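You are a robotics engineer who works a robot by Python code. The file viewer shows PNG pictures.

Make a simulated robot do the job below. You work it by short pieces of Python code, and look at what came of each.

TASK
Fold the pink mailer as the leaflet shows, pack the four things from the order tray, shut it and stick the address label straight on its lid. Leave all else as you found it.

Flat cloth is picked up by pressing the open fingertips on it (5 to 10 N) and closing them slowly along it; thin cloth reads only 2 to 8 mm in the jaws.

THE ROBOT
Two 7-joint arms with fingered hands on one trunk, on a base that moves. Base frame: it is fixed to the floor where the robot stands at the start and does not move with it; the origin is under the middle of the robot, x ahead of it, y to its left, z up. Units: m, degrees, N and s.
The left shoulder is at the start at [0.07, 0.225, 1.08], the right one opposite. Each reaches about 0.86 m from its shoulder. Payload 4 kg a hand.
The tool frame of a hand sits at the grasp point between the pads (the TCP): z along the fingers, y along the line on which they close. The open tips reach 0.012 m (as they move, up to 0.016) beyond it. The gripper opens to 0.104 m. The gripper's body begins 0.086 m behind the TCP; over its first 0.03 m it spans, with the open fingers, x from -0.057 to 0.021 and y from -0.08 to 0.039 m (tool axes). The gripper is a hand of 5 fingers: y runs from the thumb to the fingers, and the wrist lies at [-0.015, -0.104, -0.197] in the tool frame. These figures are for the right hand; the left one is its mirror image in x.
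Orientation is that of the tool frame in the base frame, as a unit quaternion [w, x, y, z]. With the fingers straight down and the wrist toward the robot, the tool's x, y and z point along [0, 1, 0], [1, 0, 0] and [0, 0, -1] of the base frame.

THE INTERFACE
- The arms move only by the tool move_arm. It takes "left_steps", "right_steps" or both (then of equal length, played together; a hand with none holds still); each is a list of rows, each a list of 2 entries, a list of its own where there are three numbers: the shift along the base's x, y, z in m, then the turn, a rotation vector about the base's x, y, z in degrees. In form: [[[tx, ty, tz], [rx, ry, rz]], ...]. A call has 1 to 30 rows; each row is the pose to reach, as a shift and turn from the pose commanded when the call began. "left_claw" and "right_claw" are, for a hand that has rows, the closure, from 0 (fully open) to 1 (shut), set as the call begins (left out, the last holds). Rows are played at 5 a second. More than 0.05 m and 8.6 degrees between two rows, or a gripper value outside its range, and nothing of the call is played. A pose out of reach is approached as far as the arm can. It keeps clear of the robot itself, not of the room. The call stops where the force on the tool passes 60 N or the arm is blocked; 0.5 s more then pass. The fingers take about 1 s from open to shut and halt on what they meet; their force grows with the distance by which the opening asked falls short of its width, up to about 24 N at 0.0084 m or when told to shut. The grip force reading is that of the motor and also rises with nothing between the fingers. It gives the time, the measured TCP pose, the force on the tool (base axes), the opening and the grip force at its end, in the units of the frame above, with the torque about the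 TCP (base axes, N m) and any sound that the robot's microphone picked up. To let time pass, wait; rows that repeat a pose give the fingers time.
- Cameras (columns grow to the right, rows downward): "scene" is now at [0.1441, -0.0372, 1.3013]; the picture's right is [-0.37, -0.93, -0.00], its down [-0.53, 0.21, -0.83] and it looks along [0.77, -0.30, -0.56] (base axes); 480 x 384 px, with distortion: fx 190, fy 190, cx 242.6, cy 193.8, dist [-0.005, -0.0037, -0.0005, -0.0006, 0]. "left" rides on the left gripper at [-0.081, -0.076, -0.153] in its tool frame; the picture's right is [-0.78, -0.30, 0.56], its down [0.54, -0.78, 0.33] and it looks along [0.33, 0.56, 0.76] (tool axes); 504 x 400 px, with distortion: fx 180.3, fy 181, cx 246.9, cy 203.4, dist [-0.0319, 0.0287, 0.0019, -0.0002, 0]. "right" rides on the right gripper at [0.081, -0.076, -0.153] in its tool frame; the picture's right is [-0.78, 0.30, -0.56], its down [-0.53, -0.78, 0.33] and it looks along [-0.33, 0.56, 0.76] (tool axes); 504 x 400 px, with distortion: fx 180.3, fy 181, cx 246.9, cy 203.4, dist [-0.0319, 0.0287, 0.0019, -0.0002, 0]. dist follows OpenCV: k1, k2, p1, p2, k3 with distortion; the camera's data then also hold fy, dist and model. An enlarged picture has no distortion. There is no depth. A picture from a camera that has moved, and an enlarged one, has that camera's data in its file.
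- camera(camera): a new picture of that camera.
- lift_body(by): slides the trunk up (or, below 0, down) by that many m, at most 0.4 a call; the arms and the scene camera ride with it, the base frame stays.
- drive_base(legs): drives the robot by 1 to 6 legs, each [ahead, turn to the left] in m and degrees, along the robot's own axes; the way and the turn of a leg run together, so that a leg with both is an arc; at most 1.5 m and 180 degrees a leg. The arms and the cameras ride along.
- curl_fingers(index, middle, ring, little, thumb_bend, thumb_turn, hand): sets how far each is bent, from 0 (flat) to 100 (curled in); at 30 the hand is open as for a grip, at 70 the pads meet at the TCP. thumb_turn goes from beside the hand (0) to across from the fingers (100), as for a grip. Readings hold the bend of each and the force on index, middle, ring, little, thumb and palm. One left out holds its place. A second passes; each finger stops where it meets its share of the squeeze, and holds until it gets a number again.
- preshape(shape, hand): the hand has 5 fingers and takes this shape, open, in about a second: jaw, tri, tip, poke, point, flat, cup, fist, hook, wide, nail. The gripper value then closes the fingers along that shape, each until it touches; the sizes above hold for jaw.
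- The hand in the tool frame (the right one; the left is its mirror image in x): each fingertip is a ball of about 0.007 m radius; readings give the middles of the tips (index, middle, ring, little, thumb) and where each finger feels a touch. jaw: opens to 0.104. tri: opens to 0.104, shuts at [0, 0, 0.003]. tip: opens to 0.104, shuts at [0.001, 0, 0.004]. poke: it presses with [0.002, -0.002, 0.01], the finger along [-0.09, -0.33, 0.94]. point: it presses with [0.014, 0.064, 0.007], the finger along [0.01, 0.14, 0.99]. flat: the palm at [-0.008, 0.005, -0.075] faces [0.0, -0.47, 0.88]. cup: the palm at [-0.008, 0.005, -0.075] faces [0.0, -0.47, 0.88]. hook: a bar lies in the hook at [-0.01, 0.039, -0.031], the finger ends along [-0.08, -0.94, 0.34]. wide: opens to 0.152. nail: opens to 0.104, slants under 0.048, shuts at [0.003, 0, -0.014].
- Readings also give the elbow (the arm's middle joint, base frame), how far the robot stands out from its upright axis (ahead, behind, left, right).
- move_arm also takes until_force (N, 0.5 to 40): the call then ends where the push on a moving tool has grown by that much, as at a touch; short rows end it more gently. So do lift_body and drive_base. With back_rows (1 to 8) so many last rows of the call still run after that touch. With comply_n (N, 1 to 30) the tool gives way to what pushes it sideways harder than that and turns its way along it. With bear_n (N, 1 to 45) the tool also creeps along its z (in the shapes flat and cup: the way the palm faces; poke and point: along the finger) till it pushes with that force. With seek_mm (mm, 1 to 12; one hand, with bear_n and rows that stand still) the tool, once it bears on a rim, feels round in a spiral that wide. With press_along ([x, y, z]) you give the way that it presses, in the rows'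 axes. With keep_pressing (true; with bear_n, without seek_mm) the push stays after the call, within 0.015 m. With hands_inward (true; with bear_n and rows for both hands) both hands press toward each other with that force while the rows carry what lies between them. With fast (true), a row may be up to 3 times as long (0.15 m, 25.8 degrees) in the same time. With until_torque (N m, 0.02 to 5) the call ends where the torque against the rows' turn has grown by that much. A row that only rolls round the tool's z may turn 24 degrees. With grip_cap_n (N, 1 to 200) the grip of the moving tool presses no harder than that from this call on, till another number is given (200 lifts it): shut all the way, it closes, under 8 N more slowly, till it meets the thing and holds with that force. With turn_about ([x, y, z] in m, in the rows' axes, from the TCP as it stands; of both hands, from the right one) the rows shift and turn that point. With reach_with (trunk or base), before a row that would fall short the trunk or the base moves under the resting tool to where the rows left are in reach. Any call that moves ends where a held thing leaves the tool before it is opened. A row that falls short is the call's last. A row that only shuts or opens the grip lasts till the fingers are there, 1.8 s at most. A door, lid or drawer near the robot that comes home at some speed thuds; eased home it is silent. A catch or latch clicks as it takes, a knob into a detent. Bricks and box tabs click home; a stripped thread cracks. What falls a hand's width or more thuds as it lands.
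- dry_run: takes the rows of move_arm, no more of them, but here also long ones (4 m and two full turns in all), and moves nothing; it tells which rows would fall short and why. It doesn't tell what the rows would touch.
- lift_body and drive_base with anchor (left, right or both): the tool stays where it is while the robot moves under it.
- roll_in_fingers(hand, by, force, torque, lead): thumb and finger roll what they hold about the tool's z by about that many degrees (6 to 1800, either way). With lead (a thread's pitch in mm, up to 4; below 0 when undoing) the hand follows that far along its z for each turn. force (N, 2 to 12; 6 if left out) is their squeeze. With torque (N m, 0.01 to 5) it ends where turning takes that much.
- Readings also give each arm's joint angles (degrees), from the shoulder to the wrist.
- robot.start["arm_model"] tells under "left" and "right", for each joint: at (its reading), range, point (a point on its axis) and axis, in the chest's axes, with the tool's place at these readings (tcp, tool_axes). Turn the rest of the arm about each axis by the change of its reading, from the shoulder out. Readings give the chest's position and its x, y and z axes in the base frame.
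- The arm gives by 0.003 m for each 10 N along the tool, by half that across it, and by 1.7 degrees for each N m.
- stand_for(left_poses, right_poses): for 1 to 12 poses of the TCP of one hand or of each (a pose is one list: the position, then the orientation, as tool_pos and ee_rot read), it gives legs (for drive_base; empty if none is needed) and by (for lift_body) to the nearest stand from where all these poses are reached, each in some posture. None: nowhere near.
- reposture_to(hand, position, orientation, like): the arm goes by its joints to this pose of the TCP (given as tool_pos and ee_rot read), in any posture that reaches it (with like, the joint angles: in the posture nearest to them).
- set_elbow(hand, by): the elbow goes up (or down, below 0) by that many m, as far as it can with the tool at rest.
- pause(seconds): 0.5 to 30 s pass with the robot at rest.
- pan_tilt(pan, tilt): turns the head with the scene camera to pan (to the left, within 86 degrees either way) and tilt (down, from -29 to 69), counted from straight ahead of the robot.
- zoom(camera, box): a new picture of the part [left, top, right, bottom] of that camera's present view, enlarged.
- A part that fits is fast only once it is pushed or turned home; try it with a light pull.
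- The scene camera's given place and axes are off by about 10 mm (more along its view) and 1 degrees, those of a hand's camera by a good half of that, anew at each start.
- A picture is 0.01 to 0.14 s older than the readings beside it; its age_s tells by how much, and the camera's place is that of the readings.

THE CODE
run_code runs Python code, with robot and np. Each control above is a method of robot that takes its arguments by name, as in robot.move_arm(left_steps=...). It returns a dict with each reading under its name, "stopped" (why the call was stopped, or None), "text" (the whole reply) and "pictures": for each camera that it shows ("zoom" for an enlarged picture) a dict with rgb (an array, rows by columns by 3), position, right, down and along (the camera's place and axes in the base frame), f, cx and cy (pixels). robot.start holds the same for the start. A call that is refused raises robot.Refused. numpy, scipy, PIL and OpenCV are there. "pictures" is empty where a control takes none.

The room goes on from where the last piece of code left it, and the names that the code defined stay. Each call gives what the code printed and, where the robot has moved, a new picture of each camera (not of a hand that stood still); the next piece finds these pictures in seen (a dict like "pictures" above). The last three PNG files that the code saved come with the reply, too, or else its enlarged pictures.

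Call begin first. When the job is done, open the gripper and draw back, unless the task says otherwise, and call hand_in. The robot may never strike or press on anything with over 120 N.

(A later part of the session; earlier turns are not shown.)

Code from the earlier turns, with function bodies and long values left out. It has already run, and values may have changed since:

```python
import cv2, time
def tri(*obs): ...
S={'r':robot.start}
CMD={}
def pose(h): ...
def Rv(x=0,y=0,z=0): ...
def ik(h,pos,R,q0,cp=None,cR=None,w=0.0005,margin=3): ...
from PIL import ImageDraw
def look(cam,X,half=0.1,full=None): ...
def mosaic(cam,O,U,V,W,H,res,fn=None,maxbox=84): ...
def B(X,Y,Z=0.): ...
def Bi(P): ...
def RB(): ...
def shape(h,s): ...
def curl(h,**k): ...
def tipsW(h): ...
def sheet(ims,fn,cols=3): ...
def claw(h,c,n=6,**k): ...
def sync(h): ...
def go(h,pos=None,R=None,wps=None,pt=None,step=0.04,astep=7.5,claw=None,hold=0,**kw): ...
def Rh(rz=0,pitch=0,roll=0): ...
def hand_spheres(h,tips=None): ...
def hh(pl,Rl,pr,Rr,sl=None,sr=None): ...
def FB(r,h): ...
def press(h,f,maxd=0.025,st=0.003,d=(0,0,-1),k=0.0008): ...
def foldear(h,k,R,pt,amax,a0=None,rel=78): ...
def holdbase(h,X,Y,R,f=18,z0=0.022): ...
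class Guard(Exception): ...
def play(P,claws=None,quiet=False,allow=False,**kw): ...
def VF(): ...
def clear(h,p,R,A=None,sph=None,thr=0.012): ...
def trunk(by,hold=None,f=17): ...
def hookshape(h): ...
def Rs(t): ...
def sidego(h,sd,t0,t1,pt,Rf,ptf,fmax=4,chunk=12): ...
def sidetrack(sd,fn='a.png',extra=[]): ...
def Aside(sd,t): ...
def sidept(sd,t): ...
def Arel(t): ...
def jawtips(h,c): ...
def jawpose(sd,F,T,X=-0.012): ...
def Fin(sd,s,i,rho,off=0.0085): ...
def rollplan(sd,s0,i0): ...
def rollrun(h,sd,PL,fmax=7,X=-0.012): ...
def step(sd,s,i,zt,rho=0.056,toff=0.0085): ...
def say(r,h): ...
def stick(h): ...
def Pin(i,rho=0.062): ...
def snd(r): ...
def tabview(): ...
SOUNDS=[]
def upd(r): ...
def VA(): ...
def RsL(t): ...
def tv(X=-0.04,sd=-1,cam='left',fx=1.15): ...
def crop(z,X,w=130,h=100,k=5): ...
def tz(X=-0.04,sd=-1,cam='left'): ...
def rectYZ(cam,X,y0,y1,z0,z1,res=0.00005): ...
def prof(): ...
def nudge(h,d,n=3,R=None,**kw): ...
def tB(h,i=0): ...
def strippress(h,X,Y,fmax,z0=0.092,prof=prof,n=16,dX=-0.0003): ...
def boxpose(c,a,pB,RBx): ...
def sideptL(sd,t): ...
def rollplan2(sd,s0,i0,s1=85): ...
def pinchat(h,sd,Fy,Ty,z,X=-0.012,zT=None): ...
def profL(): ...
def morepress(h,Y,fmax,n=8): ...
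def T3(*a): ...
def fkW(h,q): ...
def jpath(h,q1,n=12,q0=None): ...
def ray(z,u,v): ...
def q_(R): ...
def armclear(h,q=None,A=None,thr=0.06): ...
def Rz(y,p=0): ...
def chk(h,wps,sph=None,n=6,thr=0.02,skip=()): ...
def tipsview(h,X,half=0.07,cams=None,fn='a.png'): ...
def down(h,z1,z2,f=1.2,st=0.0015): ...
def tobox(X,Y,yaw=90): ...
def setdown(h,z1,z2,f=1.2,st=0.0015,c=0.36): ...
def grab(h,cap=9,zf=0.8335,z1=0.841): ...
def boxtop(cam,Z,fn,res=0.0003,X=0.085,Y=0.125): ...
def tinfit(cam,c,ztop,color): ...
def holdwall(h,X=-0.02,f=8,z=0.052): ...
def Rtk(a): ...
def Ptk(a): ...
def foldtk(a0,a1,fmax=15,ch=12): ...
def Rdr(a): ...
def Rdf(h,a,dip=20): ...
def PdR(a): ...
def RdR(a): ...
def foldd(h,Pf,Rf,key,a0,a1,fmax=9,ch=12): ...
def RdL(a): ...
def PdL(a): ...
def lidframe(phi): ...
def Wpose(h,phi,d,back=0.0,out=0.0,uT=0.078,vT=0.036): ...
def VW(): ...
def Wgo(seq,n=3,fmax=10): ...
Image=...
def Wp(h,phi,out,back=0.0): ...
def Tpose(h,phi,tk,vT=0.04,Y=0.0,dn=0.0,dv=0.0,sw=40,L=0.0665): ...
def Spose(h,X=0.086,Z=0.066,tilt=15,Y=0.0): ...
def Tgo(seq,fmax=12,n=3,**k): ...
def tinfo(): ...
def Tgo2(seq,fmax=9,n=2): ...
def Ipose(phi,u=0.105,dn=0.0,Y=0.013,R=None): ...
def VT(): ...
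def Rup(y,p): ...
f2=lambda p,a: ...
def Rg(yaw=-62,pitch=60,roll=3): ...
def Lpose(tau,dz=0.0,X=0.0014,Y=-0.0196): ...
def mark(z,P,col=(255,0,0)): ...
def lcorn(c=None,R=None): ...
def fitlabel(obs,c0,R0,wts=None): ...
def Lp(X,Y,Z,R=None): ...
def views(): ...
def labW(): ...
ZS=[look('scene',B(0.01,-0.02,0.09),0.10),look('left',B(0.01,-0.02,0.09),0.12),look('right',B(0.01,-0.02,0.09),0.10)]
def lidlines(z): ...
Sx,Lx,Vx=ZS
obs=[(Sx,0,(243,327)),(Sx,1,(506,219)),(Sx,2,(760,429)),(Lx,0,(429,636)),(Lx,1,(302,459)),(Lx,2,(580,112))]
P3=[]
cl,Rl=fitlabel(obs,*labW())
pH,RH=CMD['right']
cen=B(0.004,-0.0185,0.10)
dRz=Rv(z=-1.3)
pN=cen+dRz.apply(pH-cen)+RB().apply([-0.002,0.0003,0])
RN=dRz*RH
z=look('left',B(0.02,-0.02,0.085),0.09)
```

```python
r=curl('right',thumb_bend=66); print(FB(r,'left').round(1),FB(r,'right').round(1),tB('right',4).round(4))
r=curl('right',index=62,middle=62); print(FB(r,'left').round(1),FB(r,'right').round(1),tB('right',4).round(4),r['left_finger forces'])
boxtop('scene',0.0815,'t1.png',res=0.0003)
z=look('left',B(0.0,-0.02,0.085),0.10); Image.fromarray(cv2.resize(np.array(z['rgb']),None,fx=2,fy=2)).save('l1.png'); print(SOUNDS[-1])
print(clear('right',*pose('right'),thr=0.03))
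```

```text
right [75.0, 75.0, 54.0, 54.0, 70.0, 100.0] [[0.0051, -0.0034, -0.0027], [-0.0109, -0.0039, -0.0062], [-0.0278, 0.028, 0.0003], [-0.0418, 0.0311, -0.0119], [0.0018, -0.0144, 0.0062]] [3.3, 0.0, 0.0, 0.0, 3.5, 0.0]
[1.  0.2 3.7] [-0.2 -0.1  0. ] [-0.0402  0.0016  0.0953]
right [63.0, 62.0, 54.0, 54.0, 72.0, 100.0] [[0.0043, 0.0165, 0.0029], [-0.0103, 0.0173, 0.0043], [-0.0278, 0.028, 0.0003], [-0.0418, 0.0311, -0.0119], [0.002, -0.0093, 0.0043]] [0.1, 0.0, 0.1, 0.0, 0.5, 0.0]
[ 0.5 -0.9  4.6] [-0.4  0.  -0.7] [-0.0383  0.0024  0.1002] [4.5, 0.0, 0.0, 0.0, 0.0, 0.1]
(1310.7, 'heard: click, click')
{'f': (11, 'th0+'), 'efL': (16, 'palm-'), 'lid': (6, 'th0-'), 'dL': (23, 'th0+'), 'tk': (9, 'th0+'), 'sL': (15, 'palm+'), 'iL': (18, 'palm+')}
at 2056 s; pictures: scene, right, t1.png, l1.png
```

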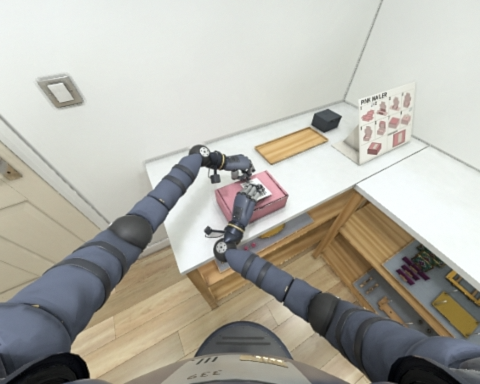

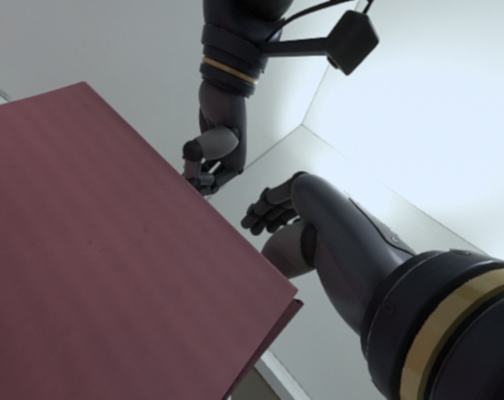

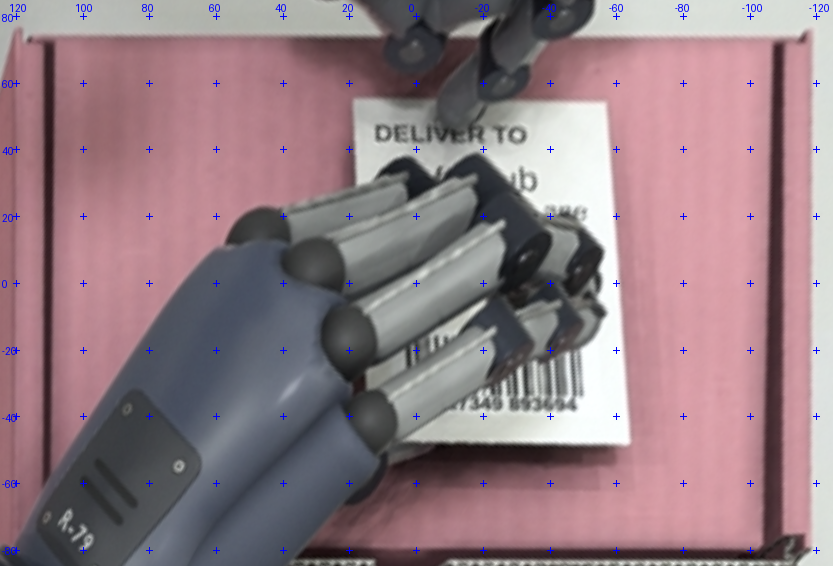

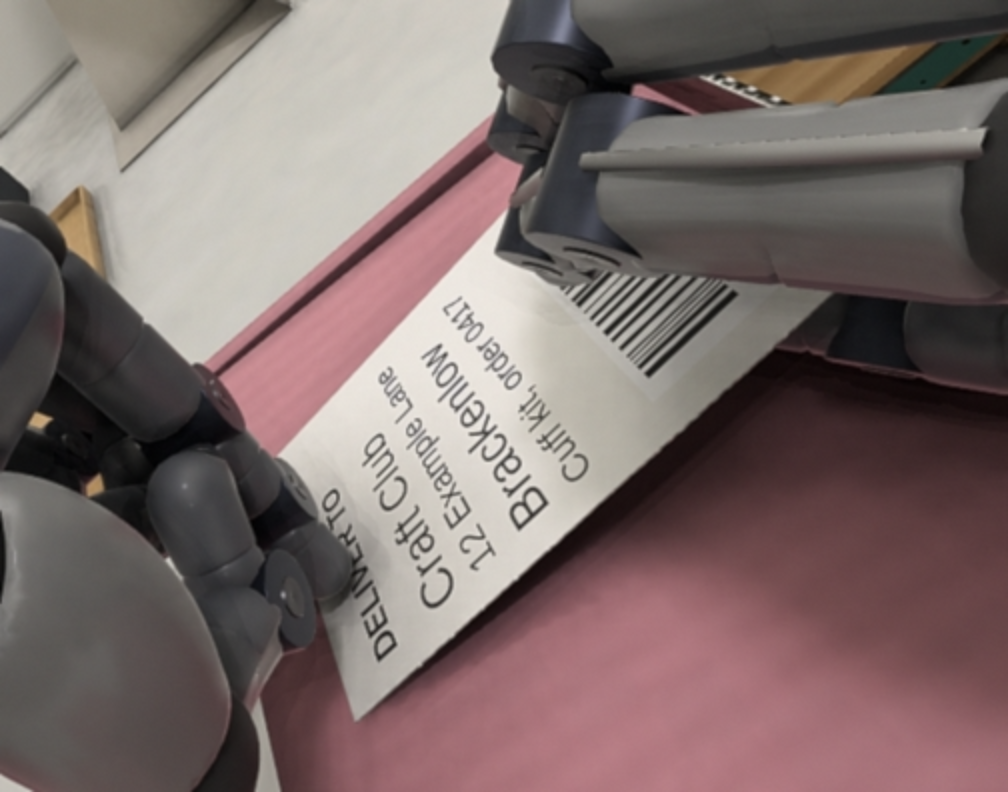

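```python
r=upd(robot.pause(seconds=0.6))
for h in('left','right'): print(h,r[h+'_bend'],r[h+'_finger forces'],FB(r,h).round(1),Bi(pose(h)[0]).round(4),Bi(tipsW(h))[[0,1,4]].round(4),r.get(h+'_touch'))
z=[look('left',B(-0.04,0.0,0.09),0.05),look('scene',B(-0.04,0.0,0.09),0.05),look('scene',B(0.045,-0.02,0.09),0.05),look('right',B(-0.04,0.0,0.10),0.06)]
sheet([np.array(a['rgb']) for a in z],'a.png',2)
```

```text
left [74.0, 93.0, 95.0, 96.0, 100.0, 100.0] [3.4, 0.0, 0.1, 0.0, 0.0, 0.1] [0.6 0.3 3.6] [ 0.0506 -0.0179  0.0938] [[ 0.049  -0.0113  0.0925]
 [ 0.0635 -0.0005  0.1361]
 [ 0.0481 -0.0003  0.131 ]] [[-0.0059, -0.005, 0.0089], None, None, None, None]
right [63.0, 62.0, 54.0, 54.0, 69.0, 100.0] [0.0, 0.0, 0.1, 0.0, 0.4, 0.0] [-0.2  0.1 -0.5] [-0.0373  0.004   0.1105] [[-0.0256  0.0011  0.1229]
 [-0.0369 -0.0069  0.128 ]
 [-0.04    0.0024  0.0992]] [None, None, None, None, [0.0004, -0.0033, 0.0017]]
at 2057 s; pictures: scene, right, a.png
```

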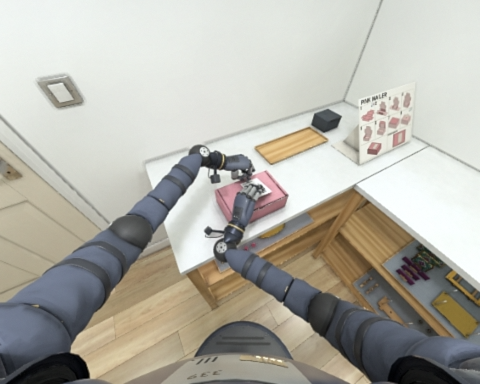

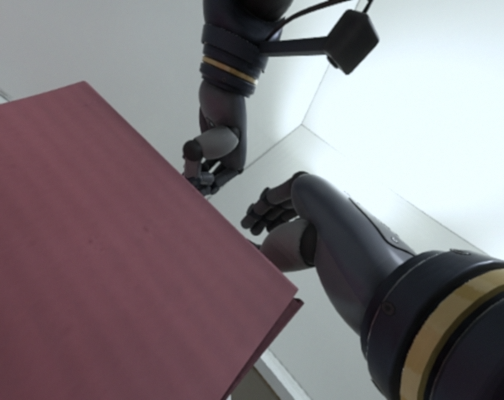

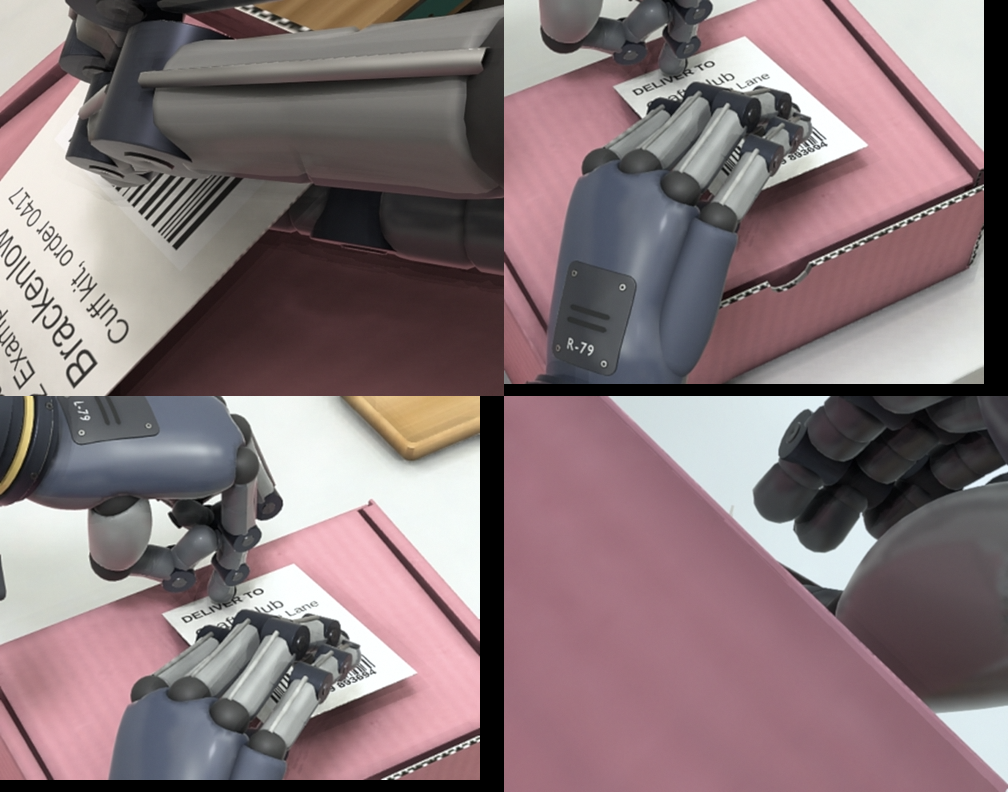

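```python
sync('right')
try:
    for i in range(4):
        r=nudge('right',(-0.008,0.0005,0.0),n=4,hold=2,quiet=True); print(i,FB(r,'right').round(1),r['right_finger forces'],tB('right',4).round(4),FB(r,'left').round(1),tB('left',0).round(4))
    r=nudge('right',(-0.03,0.01,0.02),n=4,hold=2,quiet=True)
except Guard as e: print('G',e)
boxtop('scene',0.0815,'t1.png',res=0.0003)
z=look('left',B(0.0,-0.02,0.085),0.10); Image.fromarray(cv2.resize(np.array(z['rgb']),None,fx=2,fy=2)).save('l1.png'); print(SOUNDS[-1])
```

```text
0 [ 0.   0.2 -0.3] [0.1, 0.0, 0.1, 0.1, 0.5, 0.0] [-0.0478  0.0035  0.0997] [-0.  -0.   3.6] [ 0.049  -0.0113  0.0924]
1 [ 0.3  0.4 -0.4] [0.2, 0.1, 0.1, 0.0, 0.3, 0.0] [-0.0556  0.0037  0.0992] [-0.1  1.   3.6] [ 0.0489 -0.0112  0.0922]
2 [-0.1  0.4 -0.3] [0.0, 0.0, 0.0, 0.0, 0.3, 0.0] [-0.0633  0.0044  0.0981] [0.3 0.9 3.1] [ 0.0492 -0.0101  0.0928]
3 [-0.1  0.3  0.3] [0.0, 0.1, 0.1, 0.0, 0.0, 0.0] [-0.0723  0.0046  0.0986] [-0.3 -0.4  0.2] [ 0.0484 -0.0192  0.0883]
(1310.7, 'heard: click, click')
at 2064 s; pictures: scene, right, t1.png, l1.png
```

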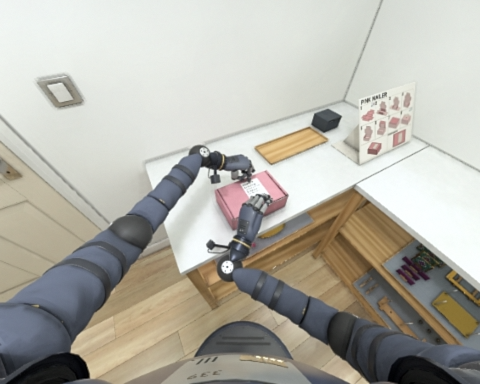

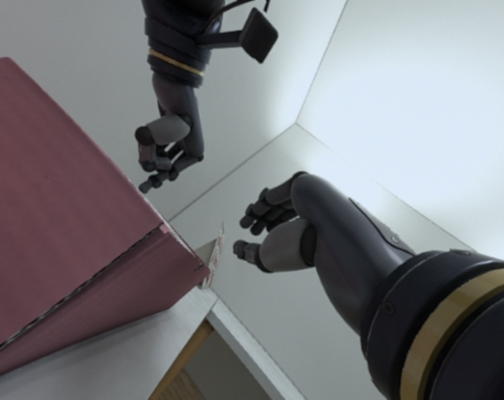

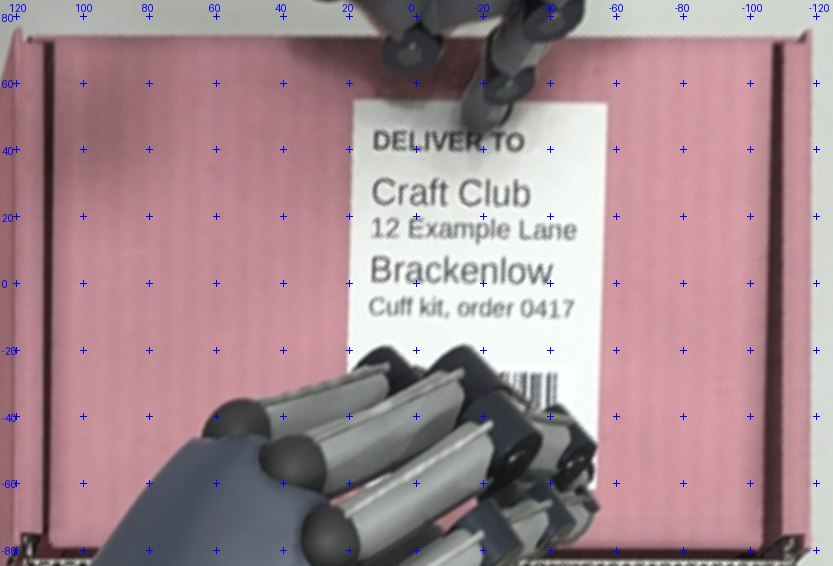

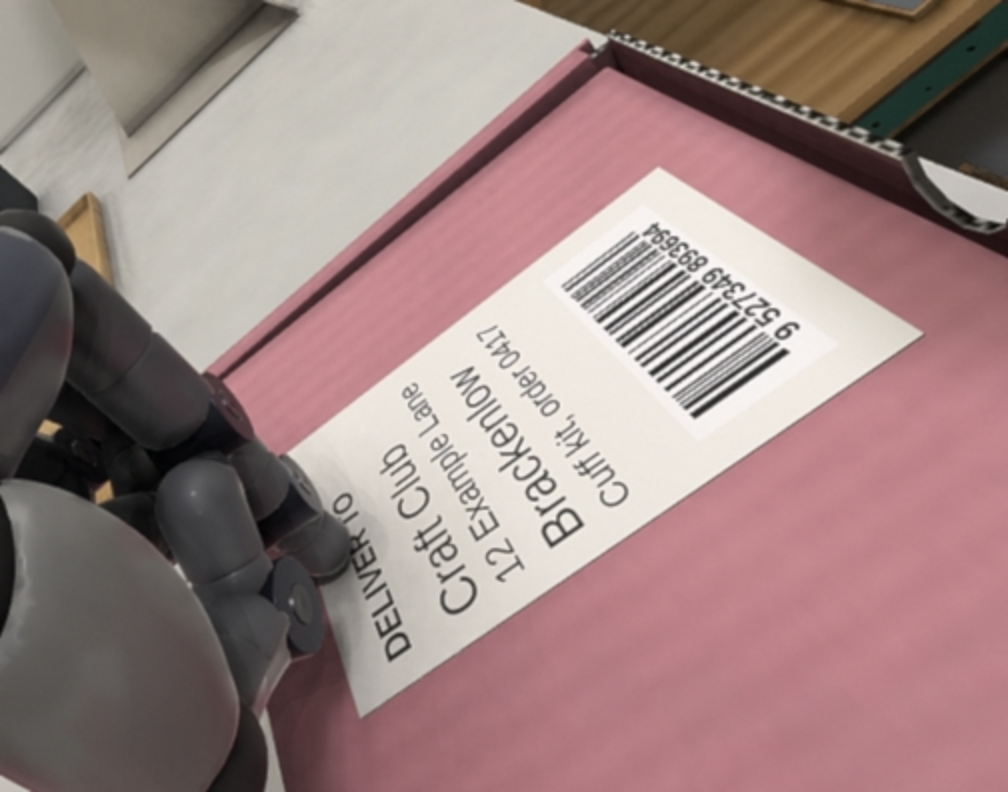

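```python
try:
    r=press('left',3.0,maxd=0.006,st=0.001)
    r=nudge('right',(-0.035,-0.03,0.06),n=4,hold=1,quiet=True)
    r=nudge('right',(-0.03,-0.11,0.03),n=5,hold=2,quiet=True); print(r['right_joint angles'],CMD['right'][0])
    r=nudge('left',(0,0,0.012),n=4,hold=2,quiet=True)
    r=nudge('left',(0,0,0.05),n=4,hold=2,quiet=True)
except Guard as e: print('G',e)
shape('left','jaw'); claw('left',1.0,n=8,grip_cap_n=200); sync('left')
boxtop('scene',0.0795,'t1.png',res=0.0003)
RLq=Rh(-90,3); sphL=hand_spheres('left'); q=np.array(S['r']['left_joint angles'])
for X,Y in((0.03,-0.02),(0.03,-0.04),(-0.04,-0.04),(-0.04,0)):
    p=B(X,Y,0.091); q,e,a,_=ik('left',p,RLq,q); print(X,Y,q.round(),round(e,4),hh(p,RLq,*pose('right'),sphL,hand_spheres('right')),Bi(p+RLq.apply(np.array(S['r']['left_fingertips']))).round(3)[[0,1,2,4]].tolist())
```

```text
t2067 | l tcpB [ 0.052  -0.0183  0.0915] idxB [ 0.0496 -0.0205  0.0892] F [0.1 0.9 2.6] ff [3.0, 0.1, 0.1, 0.0, 0.1, 0.0] w 0.0000 
   >> left_touch: [[-0.0041, 0.0031, 0.0108], -, -, -, -]
[12.8, 28.8, -49.8, 117.4, -76.4, -80.3, 60.7] [ 0.3955 -0.402   1.0388]
left jaw [32.0, 32.0, 35.0, 41.0, 32.0, 99.0] [[-0.0046, 0.0556, 0.0035], [0.0106, 0.0562, 0.0044], [0.0283, 0.0523, 0.0025], [0.044, 0.0472, -0.015], [0.0006, -0.0568, 0.002]] 0.0984
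left claw 1.0 w 0.0 [70.0, 71.0, 71.0, 71.0, 74.0, 100.0] [-0.006, 0.0048, 0.0041] [0.0007, -0.0004, 0.0004] [0.1, 0.0, 0.0, 0.1, 0.0, 0.0] [-0.4, 0.2, -1.1]
0.03 -0.02 [ 55.   6. -48.  59.  59. -62. -29.] 0.0 (102, 'cam', 'cam') [[0.024, -0.025, 0.087], [0.04, -0.022, 0.087], [0.057, -0.024, 0.091], [0.031, -0.02, 0.091]]
0.03 -0.04 [ 58.   3. -52.  53.  62. -59. -30.] 0.0 (102, 'cam', 'cam') [[0.024, -0.045, 0.087], [0.04, -0.042, 0.087], [0.057, -0.044, 0.091], [0.031, -0.04, 0.091]]
-0.04 -0.04 [ 52.   6. -55.  71.  54. -61. -15.] 0.0 (46, 'cam', 'cam') [[-0.046, -0.045, 0.087], [-0.03, -0.042, 0.087], [-0.013, -0.044, 0.091], [-0.039, -0.04, 0.091]]
-0.04 0 [ 49.  12. -54.  80.  54. -63. -14.] 0.0 (48, 'cam', 'cam') [[-0.046, -0.005, 0.087], [-0.03, -0.002, 0.087], [-0.013, -0.004, 0.091], [-0.039, 0.0, 0.091]]
at 2079 s; pictures: scene, right, left, t1.png
```

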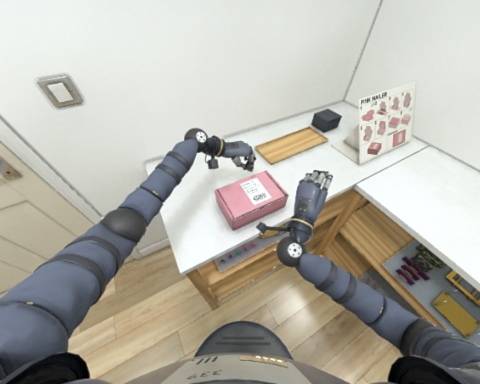

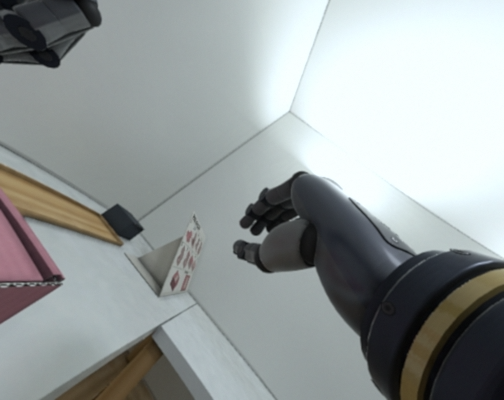

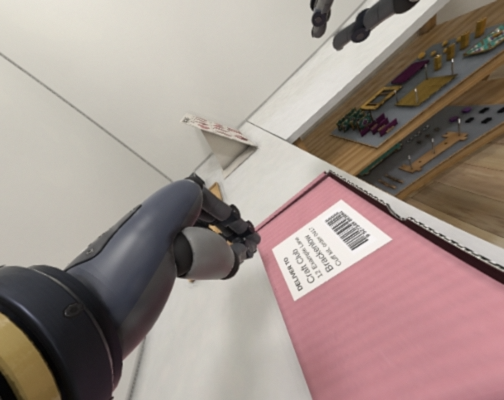

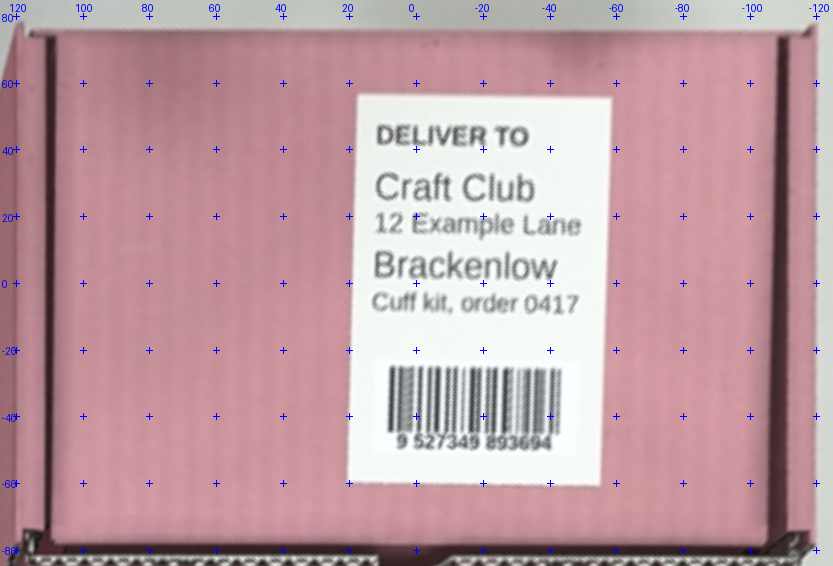

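```python
def dab(X,Y,f=8):
    zl=0.0815-(0.075-X)*0.035
    go('left',wps=[(B(X,Y,zl+0.024),RLq)],step=0.02,hold=1,quiet=True)
    go('left',B(X,Y,zl+0.0135),RLq,step=0.005,hold=2,quiet=True)
    tot=0
    while tot<0.014:
        a=FB(S['r'],'left')[2]
        if a>f*0.85: break
        s_=0.002 if a<0.8 else min(0.003,(f-a)*0.0005); nudge('left',(0,0,-s_),n=2,hold=3,quiet=True); tot+=s_
    r=nudge('left',(0,0,-1e-5),n=1,hold=5,quiet=True)
    print((X,Y),FB(r,'left').round(1),r['left_finger forces'],tB('left',0).round(4),tB('left',1).round(4))
    try: nudge('left',(0,0,0.02),n=4,hold=1,quiet=True)
    except Guard as e: print('  G',e); sync('left')
try:
    go('left',B(0.03,-0.018,0.125),RLq,step=0.02,hold=1,quiet=True)
    for X,Y in((-0.003,-0.017),(0.034,-0.017),(-0.04,-0.017)): dab(X,Y)
except Guard as e: print('G',e)
print(SOUNDS[-1])
```

```text
(-0.003, -0.017) [-0.   1.1  8.2] [0.0, 0.0, 0.1, 0.0, 0.0, 0.0] [-0.0103 -0.0217  0.0879] [ 0.0063 -0.0196  0.0884]
(0.034, -0.017) [0.1 0.8 6.7] [0.1, 0.0, 0.1, 0.0, 0.0, 0.0] [ 0.0264 -0.0222  0.0888] [ 0.0428 -0.0207  0.0897]
(-0.04, -0.017) [0.2 1.7 7.6] [0.1, 0.1, 0.0, 0.0, 0.0, 0.1] [-0.046  -0.0217  0.0876] [-0.0299 -0.0198  0.0893]
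(1310.7, 'heard: click, click')
at 2105 s; pictures: scene, left
```

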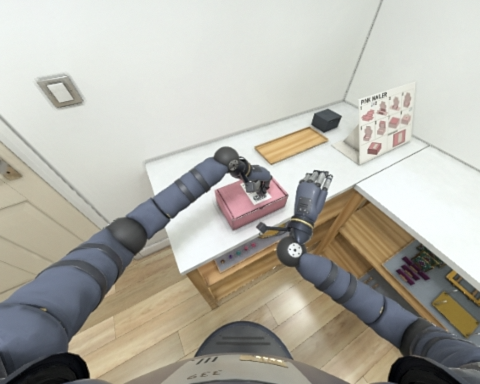

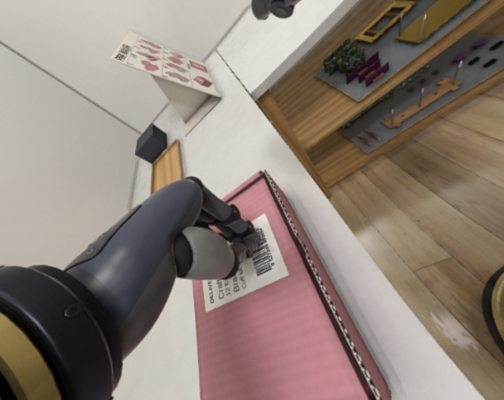

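```python
try:
    for X,Y in((-0.042,0.008),(-0.003,0.008),(0.038,0.008),(0.038,-0.042),(-0.003,-0.042),(-0.042,-0.042),(-0.003,-0.017)): dab(X,Y,f=9 if (X,Y)!=(-0.003,-0.017) else 12)
    go('left',wps=[(B(0.0,0.0,0.14),RLq),(B(0.10,0.06,0.17),Rh(-95,15))],step=0.02,hold=2,quiet=True)
except Guard as e: print('G',e)
print(SOUNDS[-1])
boxtop('scene',0.0785,'t1.png',res=0.0003)
z=look('left',B(0.0,-0.0,0.08),0.2); Image.fromarray(cv2.resize(np.array(z['rgb']),None,fx=2,fy=2)).save('l1.png')
```

```text
(-0.042, 0.008) [0.2 1.5 8.6] [0.0, 0.0, 0.1, 0.0, 0.0, 0.1] [-0.0477  0.0035  0.0874] [-0.0317  0.0056  0.0887]
(-0.003, 0.008) [0.5 1.7 8.3] [0.1, 0.1, 0.1, 0.1, 0.0, 0.0] [-0.0091  0.0042  0.0874] [0.0071 0.0051 0.0879]
(0.038, 0.008) [0.1 1.7 7.9] [0.0, 0.0, 0.0, 0.0, 0.1, 0.0] [0.033  0.0036 0.0895] [0.0486 0.0048 0.0903]
(0.038, -0.042) [0.1 1.4 8.1] [0.0, 0.0, 0.0, 0.0, 0.0, 0.0] [ 0.0333 -0.0469  0.0901] [ 0.049  -0.0443  0.0906]
(-0.003, -0.042) [0.5 1.3 7.9] [0.0, 0.1, 0.0, 0.0, 0.0, 0.1] [-0.0099 -0.0451  0.0883] [ 0.0076 -0.0427  0.0897]
(-0.042, -0.042) [0.  0.7 7.5] [0.0, 0.0, 0.0, 0.0, 0.1, 0.1] [-0.0477 -0.0469  0.0871] [-0.032  -0.044   0.0877]
(-0.003, -0.017) [ 0.4  2.3 10.6] [0.1, 0.0, 0.1, 0.1, 0.0, 0.0] [-0.0099 -0.0222  0.0865] [ 0.0068 -0.0193  0.087 ]
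(1310.7, 'heard: click, click')
at 2163 s; pictures: scene, left, t1.png, l1.png
```

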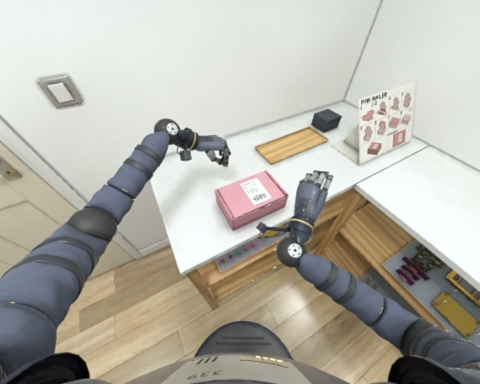

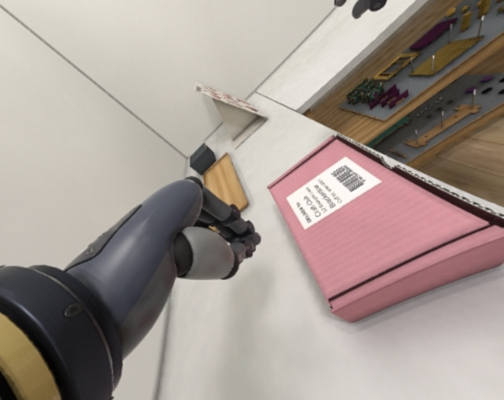

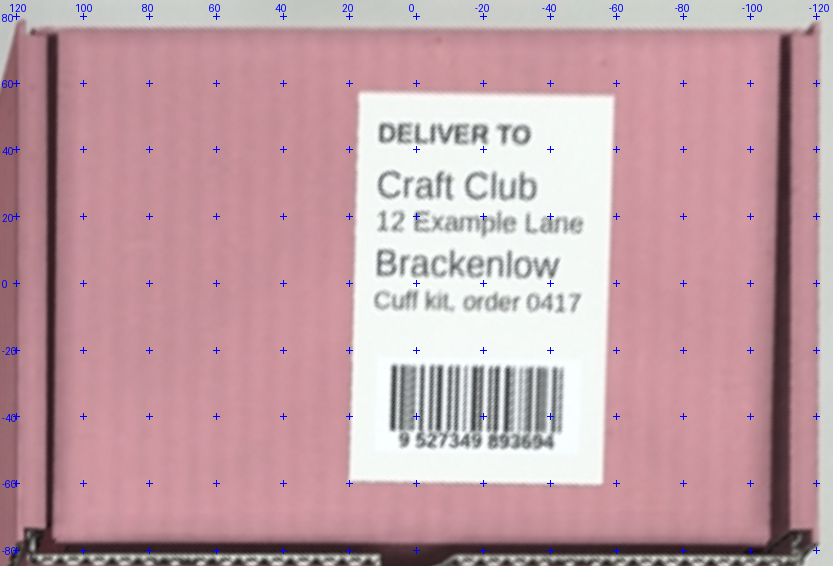

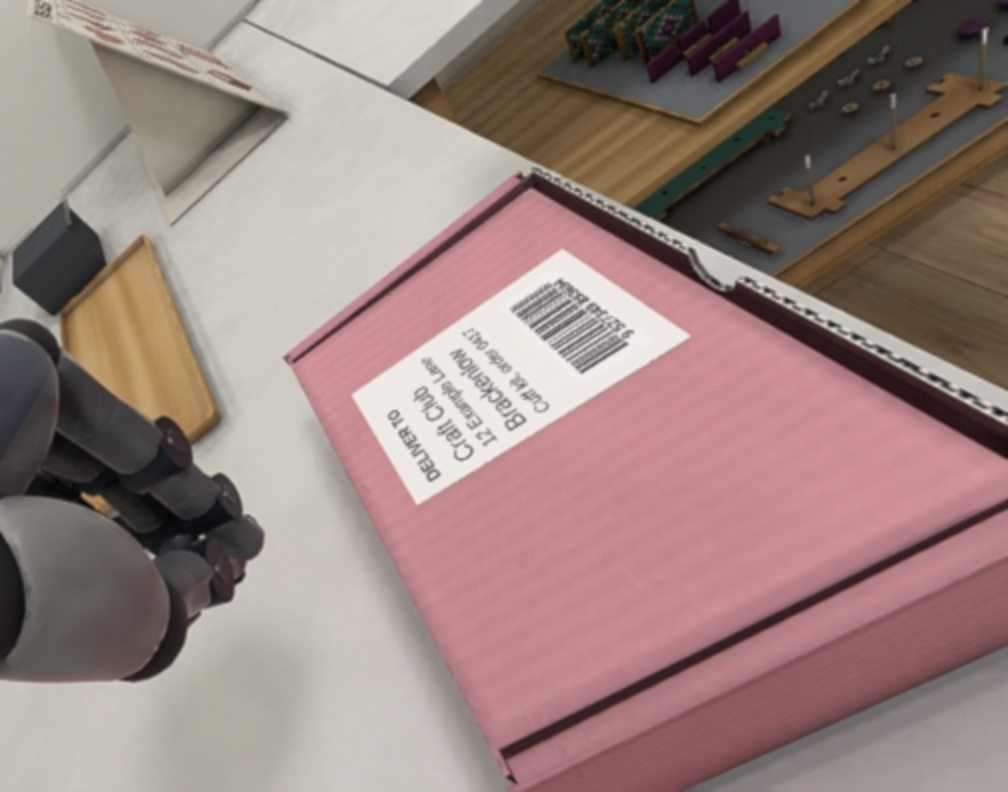

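```python
shape('left','poke'); sync('left'); tiL=np.array(S['r']['left_fingertips'][0]); Rq=Rh(-95,22)
try:
    go('left',wps=[Lp(0.0,-0.02,0.13,Rq),Lp(0.0,-0.02,0.092,Rq)],step=0.015,hold=3,quiet=True)
    print(tB('left',0).round(4))
    r=press('left',2.5,maxd=0.012,st=0.0012)
    for i in range(4):
        r=nudge('left',(-0.0015,0,0),n=2,hold=4,quiet=True); print(i,FB(r,'left').round(2),r['left_finger forces'][0],tB('left',0).round(4))
    nudge('left',(0,0,0.015),n=4,hold=1,quiet=True)
    go('left',wps=[Lp(0.02,0.0,0.14,Rq),Lp(0.11,0.06,0.17,Rq)],step=0.02,hold=2,quiet=True)
except Guard as e: print('G',e)
boxtop('scene',0.0785,'t2.png',res=0.0003)
```

```text
left poke [67.0, 90.0, 93.0, 92.0, 100.0, 94.0] [[-0.0023, 0.0054, 0.0052], [0.0088, -0.0039, -0.0414], [0.0252, -0.0064, -0.0521], [0.0392, -0.009, -0.0546], [-0.0106, -0.0003, -0.0395]] 0.0
[ 0.0005 -0.0133  0.0898]
t2174 | l tcpB [ 0.0034 -0.0135  0.0895] idxB [ 0.0011 -0.0157  0.0868] F [ 0.  -0.7  2.2] ff [2.3, 0.1, 0.1, 0.0, 0.0, 0.0] w 0.0000 
   >> left_touch: [[-0.0039, 0.0015, 0.0099], -, -, -, -]
0 [ 1.03 -0.17  3.15] 2.8 [ 0.0001 -0.0151  0.0878]
1 [0.8  0.09 1.75] 1.7 [-0.0019 -0.0144  0.0857]
2 [ 0.66 -0.23  2.74] 2.5 [-0.0038 -0.0147  0.0856]
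3 [ 0.78 -0.41  2.01] 2.1 [-0.0053 -0.0124  0.0869]
at 2183 s; pictures: scene, left, t2.png
```

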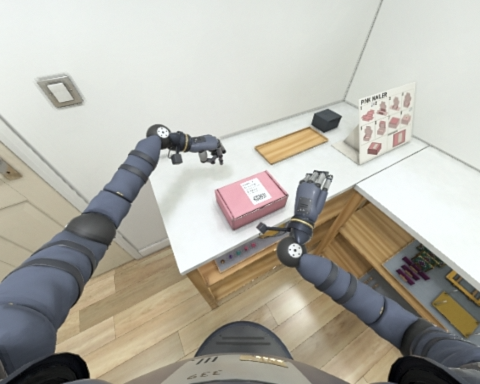

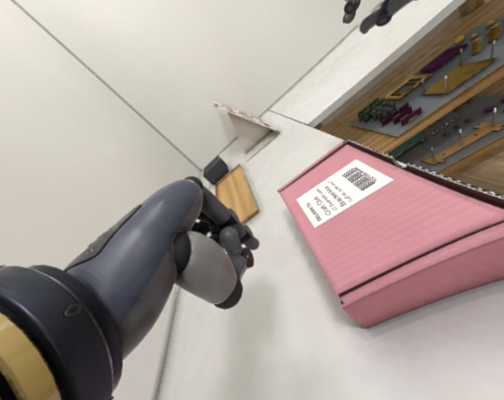

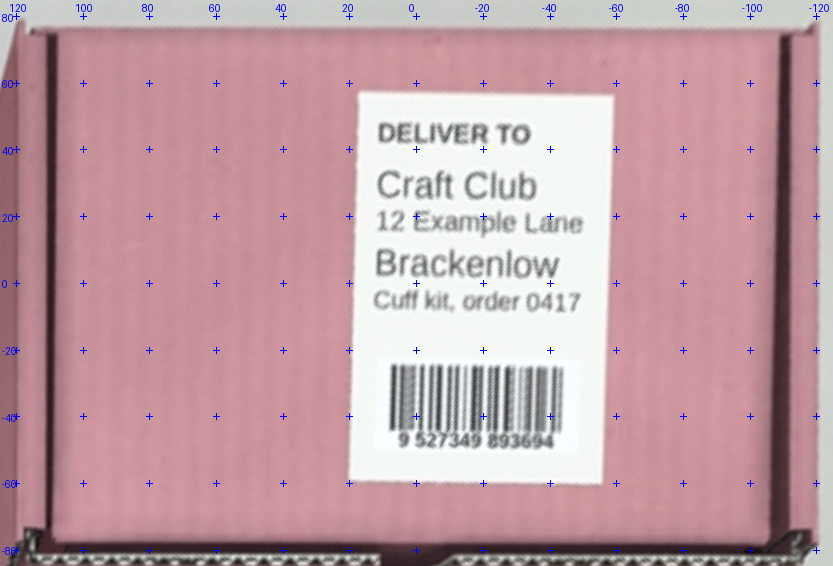

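```python
Rq=Rh(-95,48); sphL=hand_spheres('left')
wq=[Lp(0.0,-0.02,0.14,Rq),Lp(0.0,-0.025,0.093,Rq)]
chk('left',wq,thr=0.03); print(hh(*wq[1],*pose('right'),sphL,hand_spheres('right')))
try:
    go('left',wps=wq,step=0.015,hold=3,quiet=True)
    print(tB('left',0).round(4))
    r=press('left',2.5,maxd=0.014,st=0.0012)
    for i in range(4):
        r=nudge('left',(-0.0015,0,0),n=2,hold=4,quiet=True); print(i,FB(r,'left').round(2),r['left_finger forces'][0],tB('left',0).round(4))
    nudge('left',(0,0,0.015),n=4,hold=1,quiet=True)
    go('left',wps=[Lp(0.02,0.0,0.15,Rq),Lp(0.11,0.08,0.18,Rh(-95,25))],step=0.02,hold=2,quiet=True)
except Guard as e: print('G',e)
boxtop('scene',0.0785,'t3.png',res=0.0003)
```

```text
[ 0.568 -0.298  0.958] [ 32.  11. -28.  73.  98. -45. -74.] {}
[ 0.568 -0.303  0.911] [ 31.   7. -26.  64. 102. -47. -85.] {'lid': (-4, 'th0-'), 'sL': (22, 'cuff-'), 'ebL': (29, 'cuff-'), 'dL': (26, 'cuff-'), 'iL': (23, 'cuff+')}
(101, 'cam', 'cam')
[-0.0004 -0.019   0.0893]
t2192 | l tcpB [ 0.0028 -0.017   0.0887] idxB [ 0.0002 -0.0195  0.0872] F [ 0.1 -0.9  2.9] ff [0.8, 0.0, 0.2, 0.1, 2.1, 0.1] w 0.0000 
   >> left_touch: [[-0.0021, -0.0044, 0.0069], -, -, -, [-0.0005, -0.0522, -0.0461]]
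0 [ 0.07 -0.77  2.84] 0.5 [-0.0008 -0.0202  0.086 ]
1 [ 1.15 -0.02  3.36] 0.6 [-0.0001 -0.02    0.0867]
2 [0.59 0.19 2.85] 0.7 [-0.0041 -0.0195  0.0865]
3 [ 1.01 -0.36  3.52] 0.5 [-0.0039 -0.0205  0.0878]
at 2202 s; pictures: scene, left, t3.png
```

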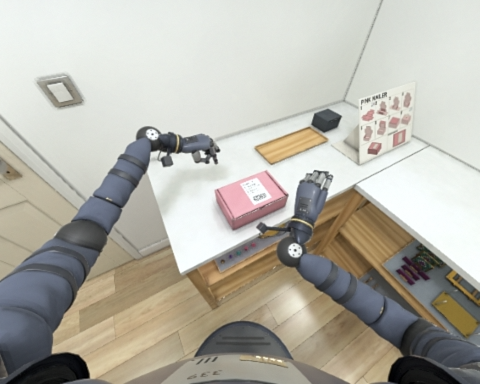

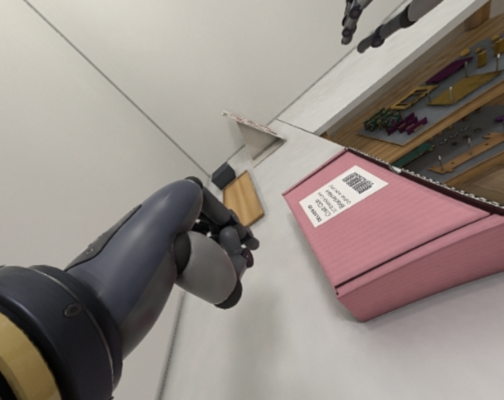

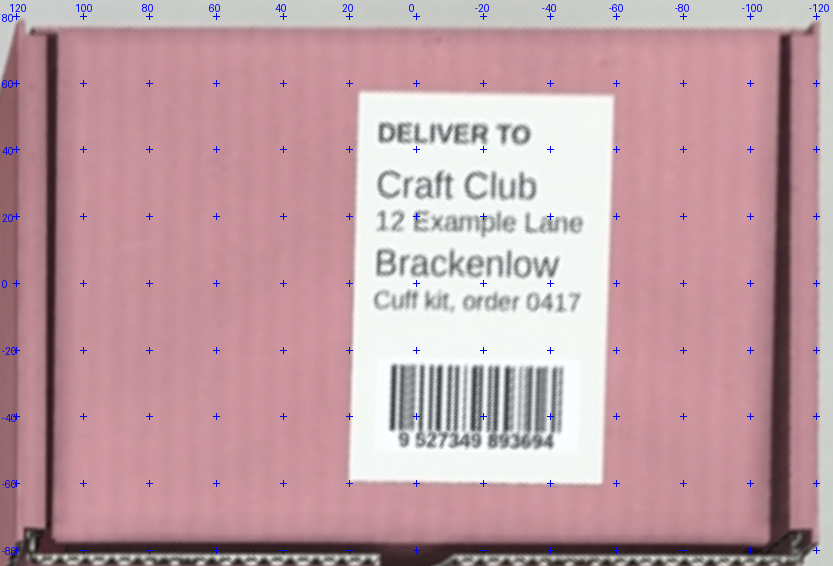

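```python
shape('left','jaw'); sync('left')
wv2=[(B(0.10,0.19,0.19),Rh(-75,35)),(B(0.11,0.20,0.13),Rh(-65,55))]
chk('left',wv2,thr=0.04)
p,R=wv2[-1]; print('cam',Bi(p+R.apply([-0.081,-0.076,-0.153])))
try: r=go('left',wps=wv2,step=0.02,hold=3)
except Guard as e: print('G',e)
z=look('left',B(0.0,0.1,0.05),0.11); Image.fromarray(cv2.resize(np.array(z['rgb']),None,fx=2,fy=2)).save('l1.png')
z2=look('scene',B(0.0,0.0,0.05),0.16); Image.fromarray(cv2.resize(np.array(z2['rgb']),None,fx=2,fy=2)).save('s1.png')
```

```text
left jaw [34.0, 32.0, 36.0, 40.0, 34.0, 97.0] [[-0.0062, 0.0518, 0.0048], [0.0113, 0.0564, 0.0044], [0.0265, 0.0516, 0.0026], [0.044, 0.0493, -0.0154], [-0.0009, -0.0559, 0.0031]] 0.0956
[ 0.674 -0.1    1.009] [ 26.  41. -20.  98.  84. -43. -37.] {}
[ 0.684 -0.09   0.949] [  9.  25.  -5.  90. 108. -32. -81.] {}
cam [-0.0348  0.3189  0.1555]
t2207 | l tcpB [0.111  0.2001 0.1297] idxB [0.1206 0.1653 0.1755] F [-0.3  0.2 -0.2] ff [0.1, 0.1, 0.0, 0.0, 0.0, 0.1] w 0.0955
at 2209 s; pictures: scene, left, l1.png, s1.png
```

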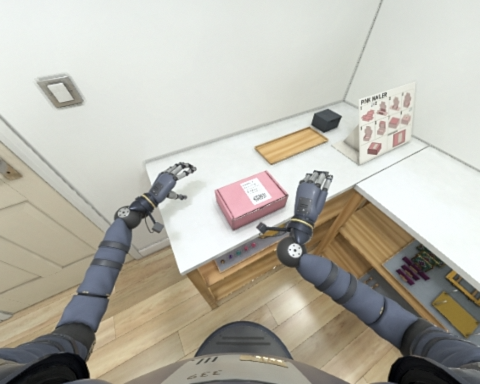

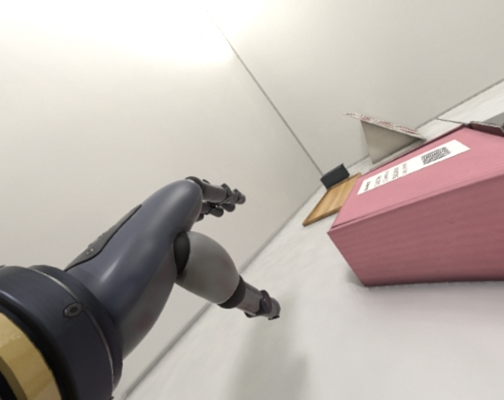

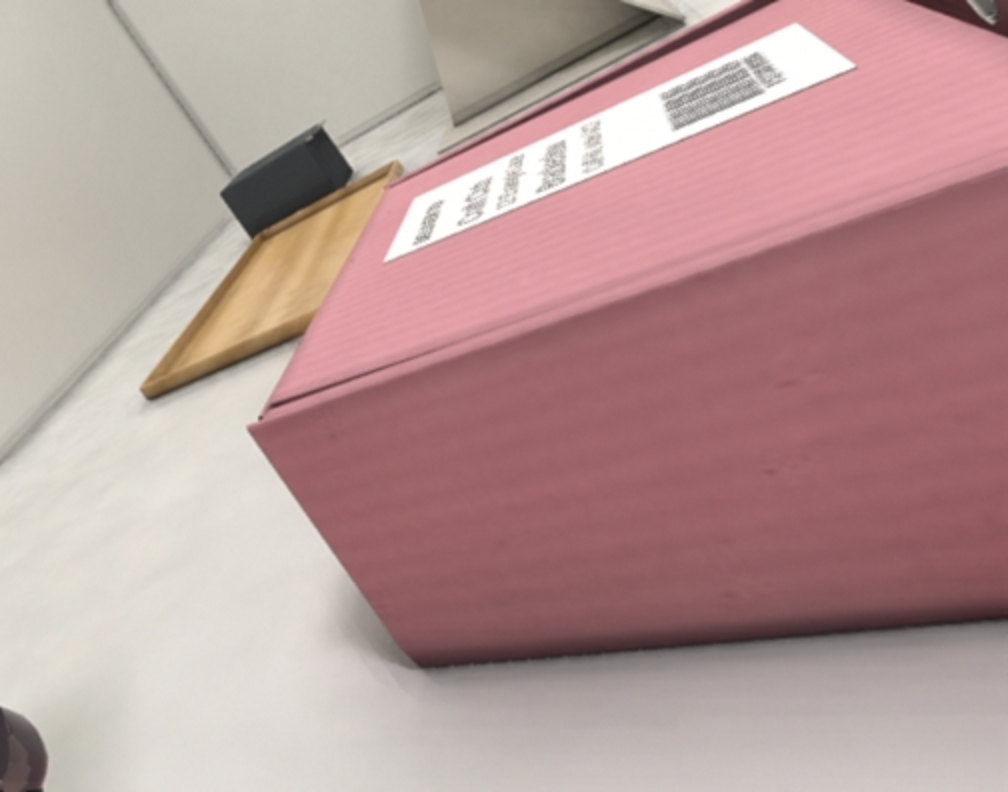

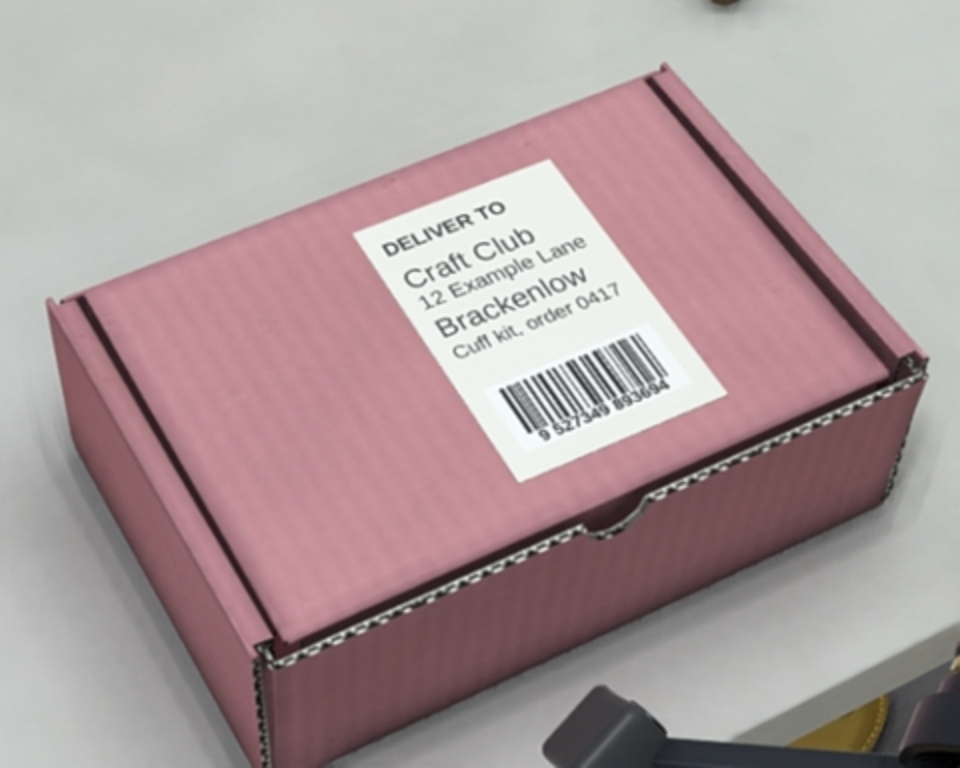

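```python
wv3=[(B(0.07,0.21,0.16),Rh(-100,52))]
chk('left',wv3,thr=0.04); p,R=wv3[-1]; print('cam',Bi(p+R.apply([-0.081,-0.076,-0.153])),hh(p,R,*pose('right')))
try: r=go('left',wps=wv3,step=0.02,hold=3)
except Guard as e: print('G',e)
im=mosaic('left',B(0.10,0.1198,0.10),RB().apply([-1,0,0]),np.array([0,0,-1.]),0.2,0.11,0.0002)
I=Image.fromarray(im); d=ImageDraw.Draw(I)
for x in np.arange(-0.09,0.091,0.01):
    for zz_ in np.arange(0,0.091,0.01):
        u,v=(0.10-x)/0.0002,(0.10-zz_)/0.0002; d.line([u-2,v,u+2,v],fill=(0,0,255)); d.line([u,v-2,u,v+2],fill=(0,0,255))
I.save('t1.png')
z=look('left',B(-0.075,0.11,0.06),0.05); Image.fromarray(cv2.resize(np.array(z['rgb']),None,fx=2,fy=2)).save('l1.png')
```

```text
[ 0.645 -0.078  0.979] [ 25.  32. -12.  74. 122. -70. -84.] {}
cam [0.0193 0.3889 0.1943] (237, 'idx2', 'cam')
t2213 | l tcpB [0.0699 0.2113 0.1584] idxB [0.0572 0.1752 0.2024] F [-0.3  0.2  0.1] ff [0.0, 0.0, 0.0, 0.1, 0.0, 0.0] w 0.0955
at 2217 s; pictures: scene, left, t1.png, l1.png
```

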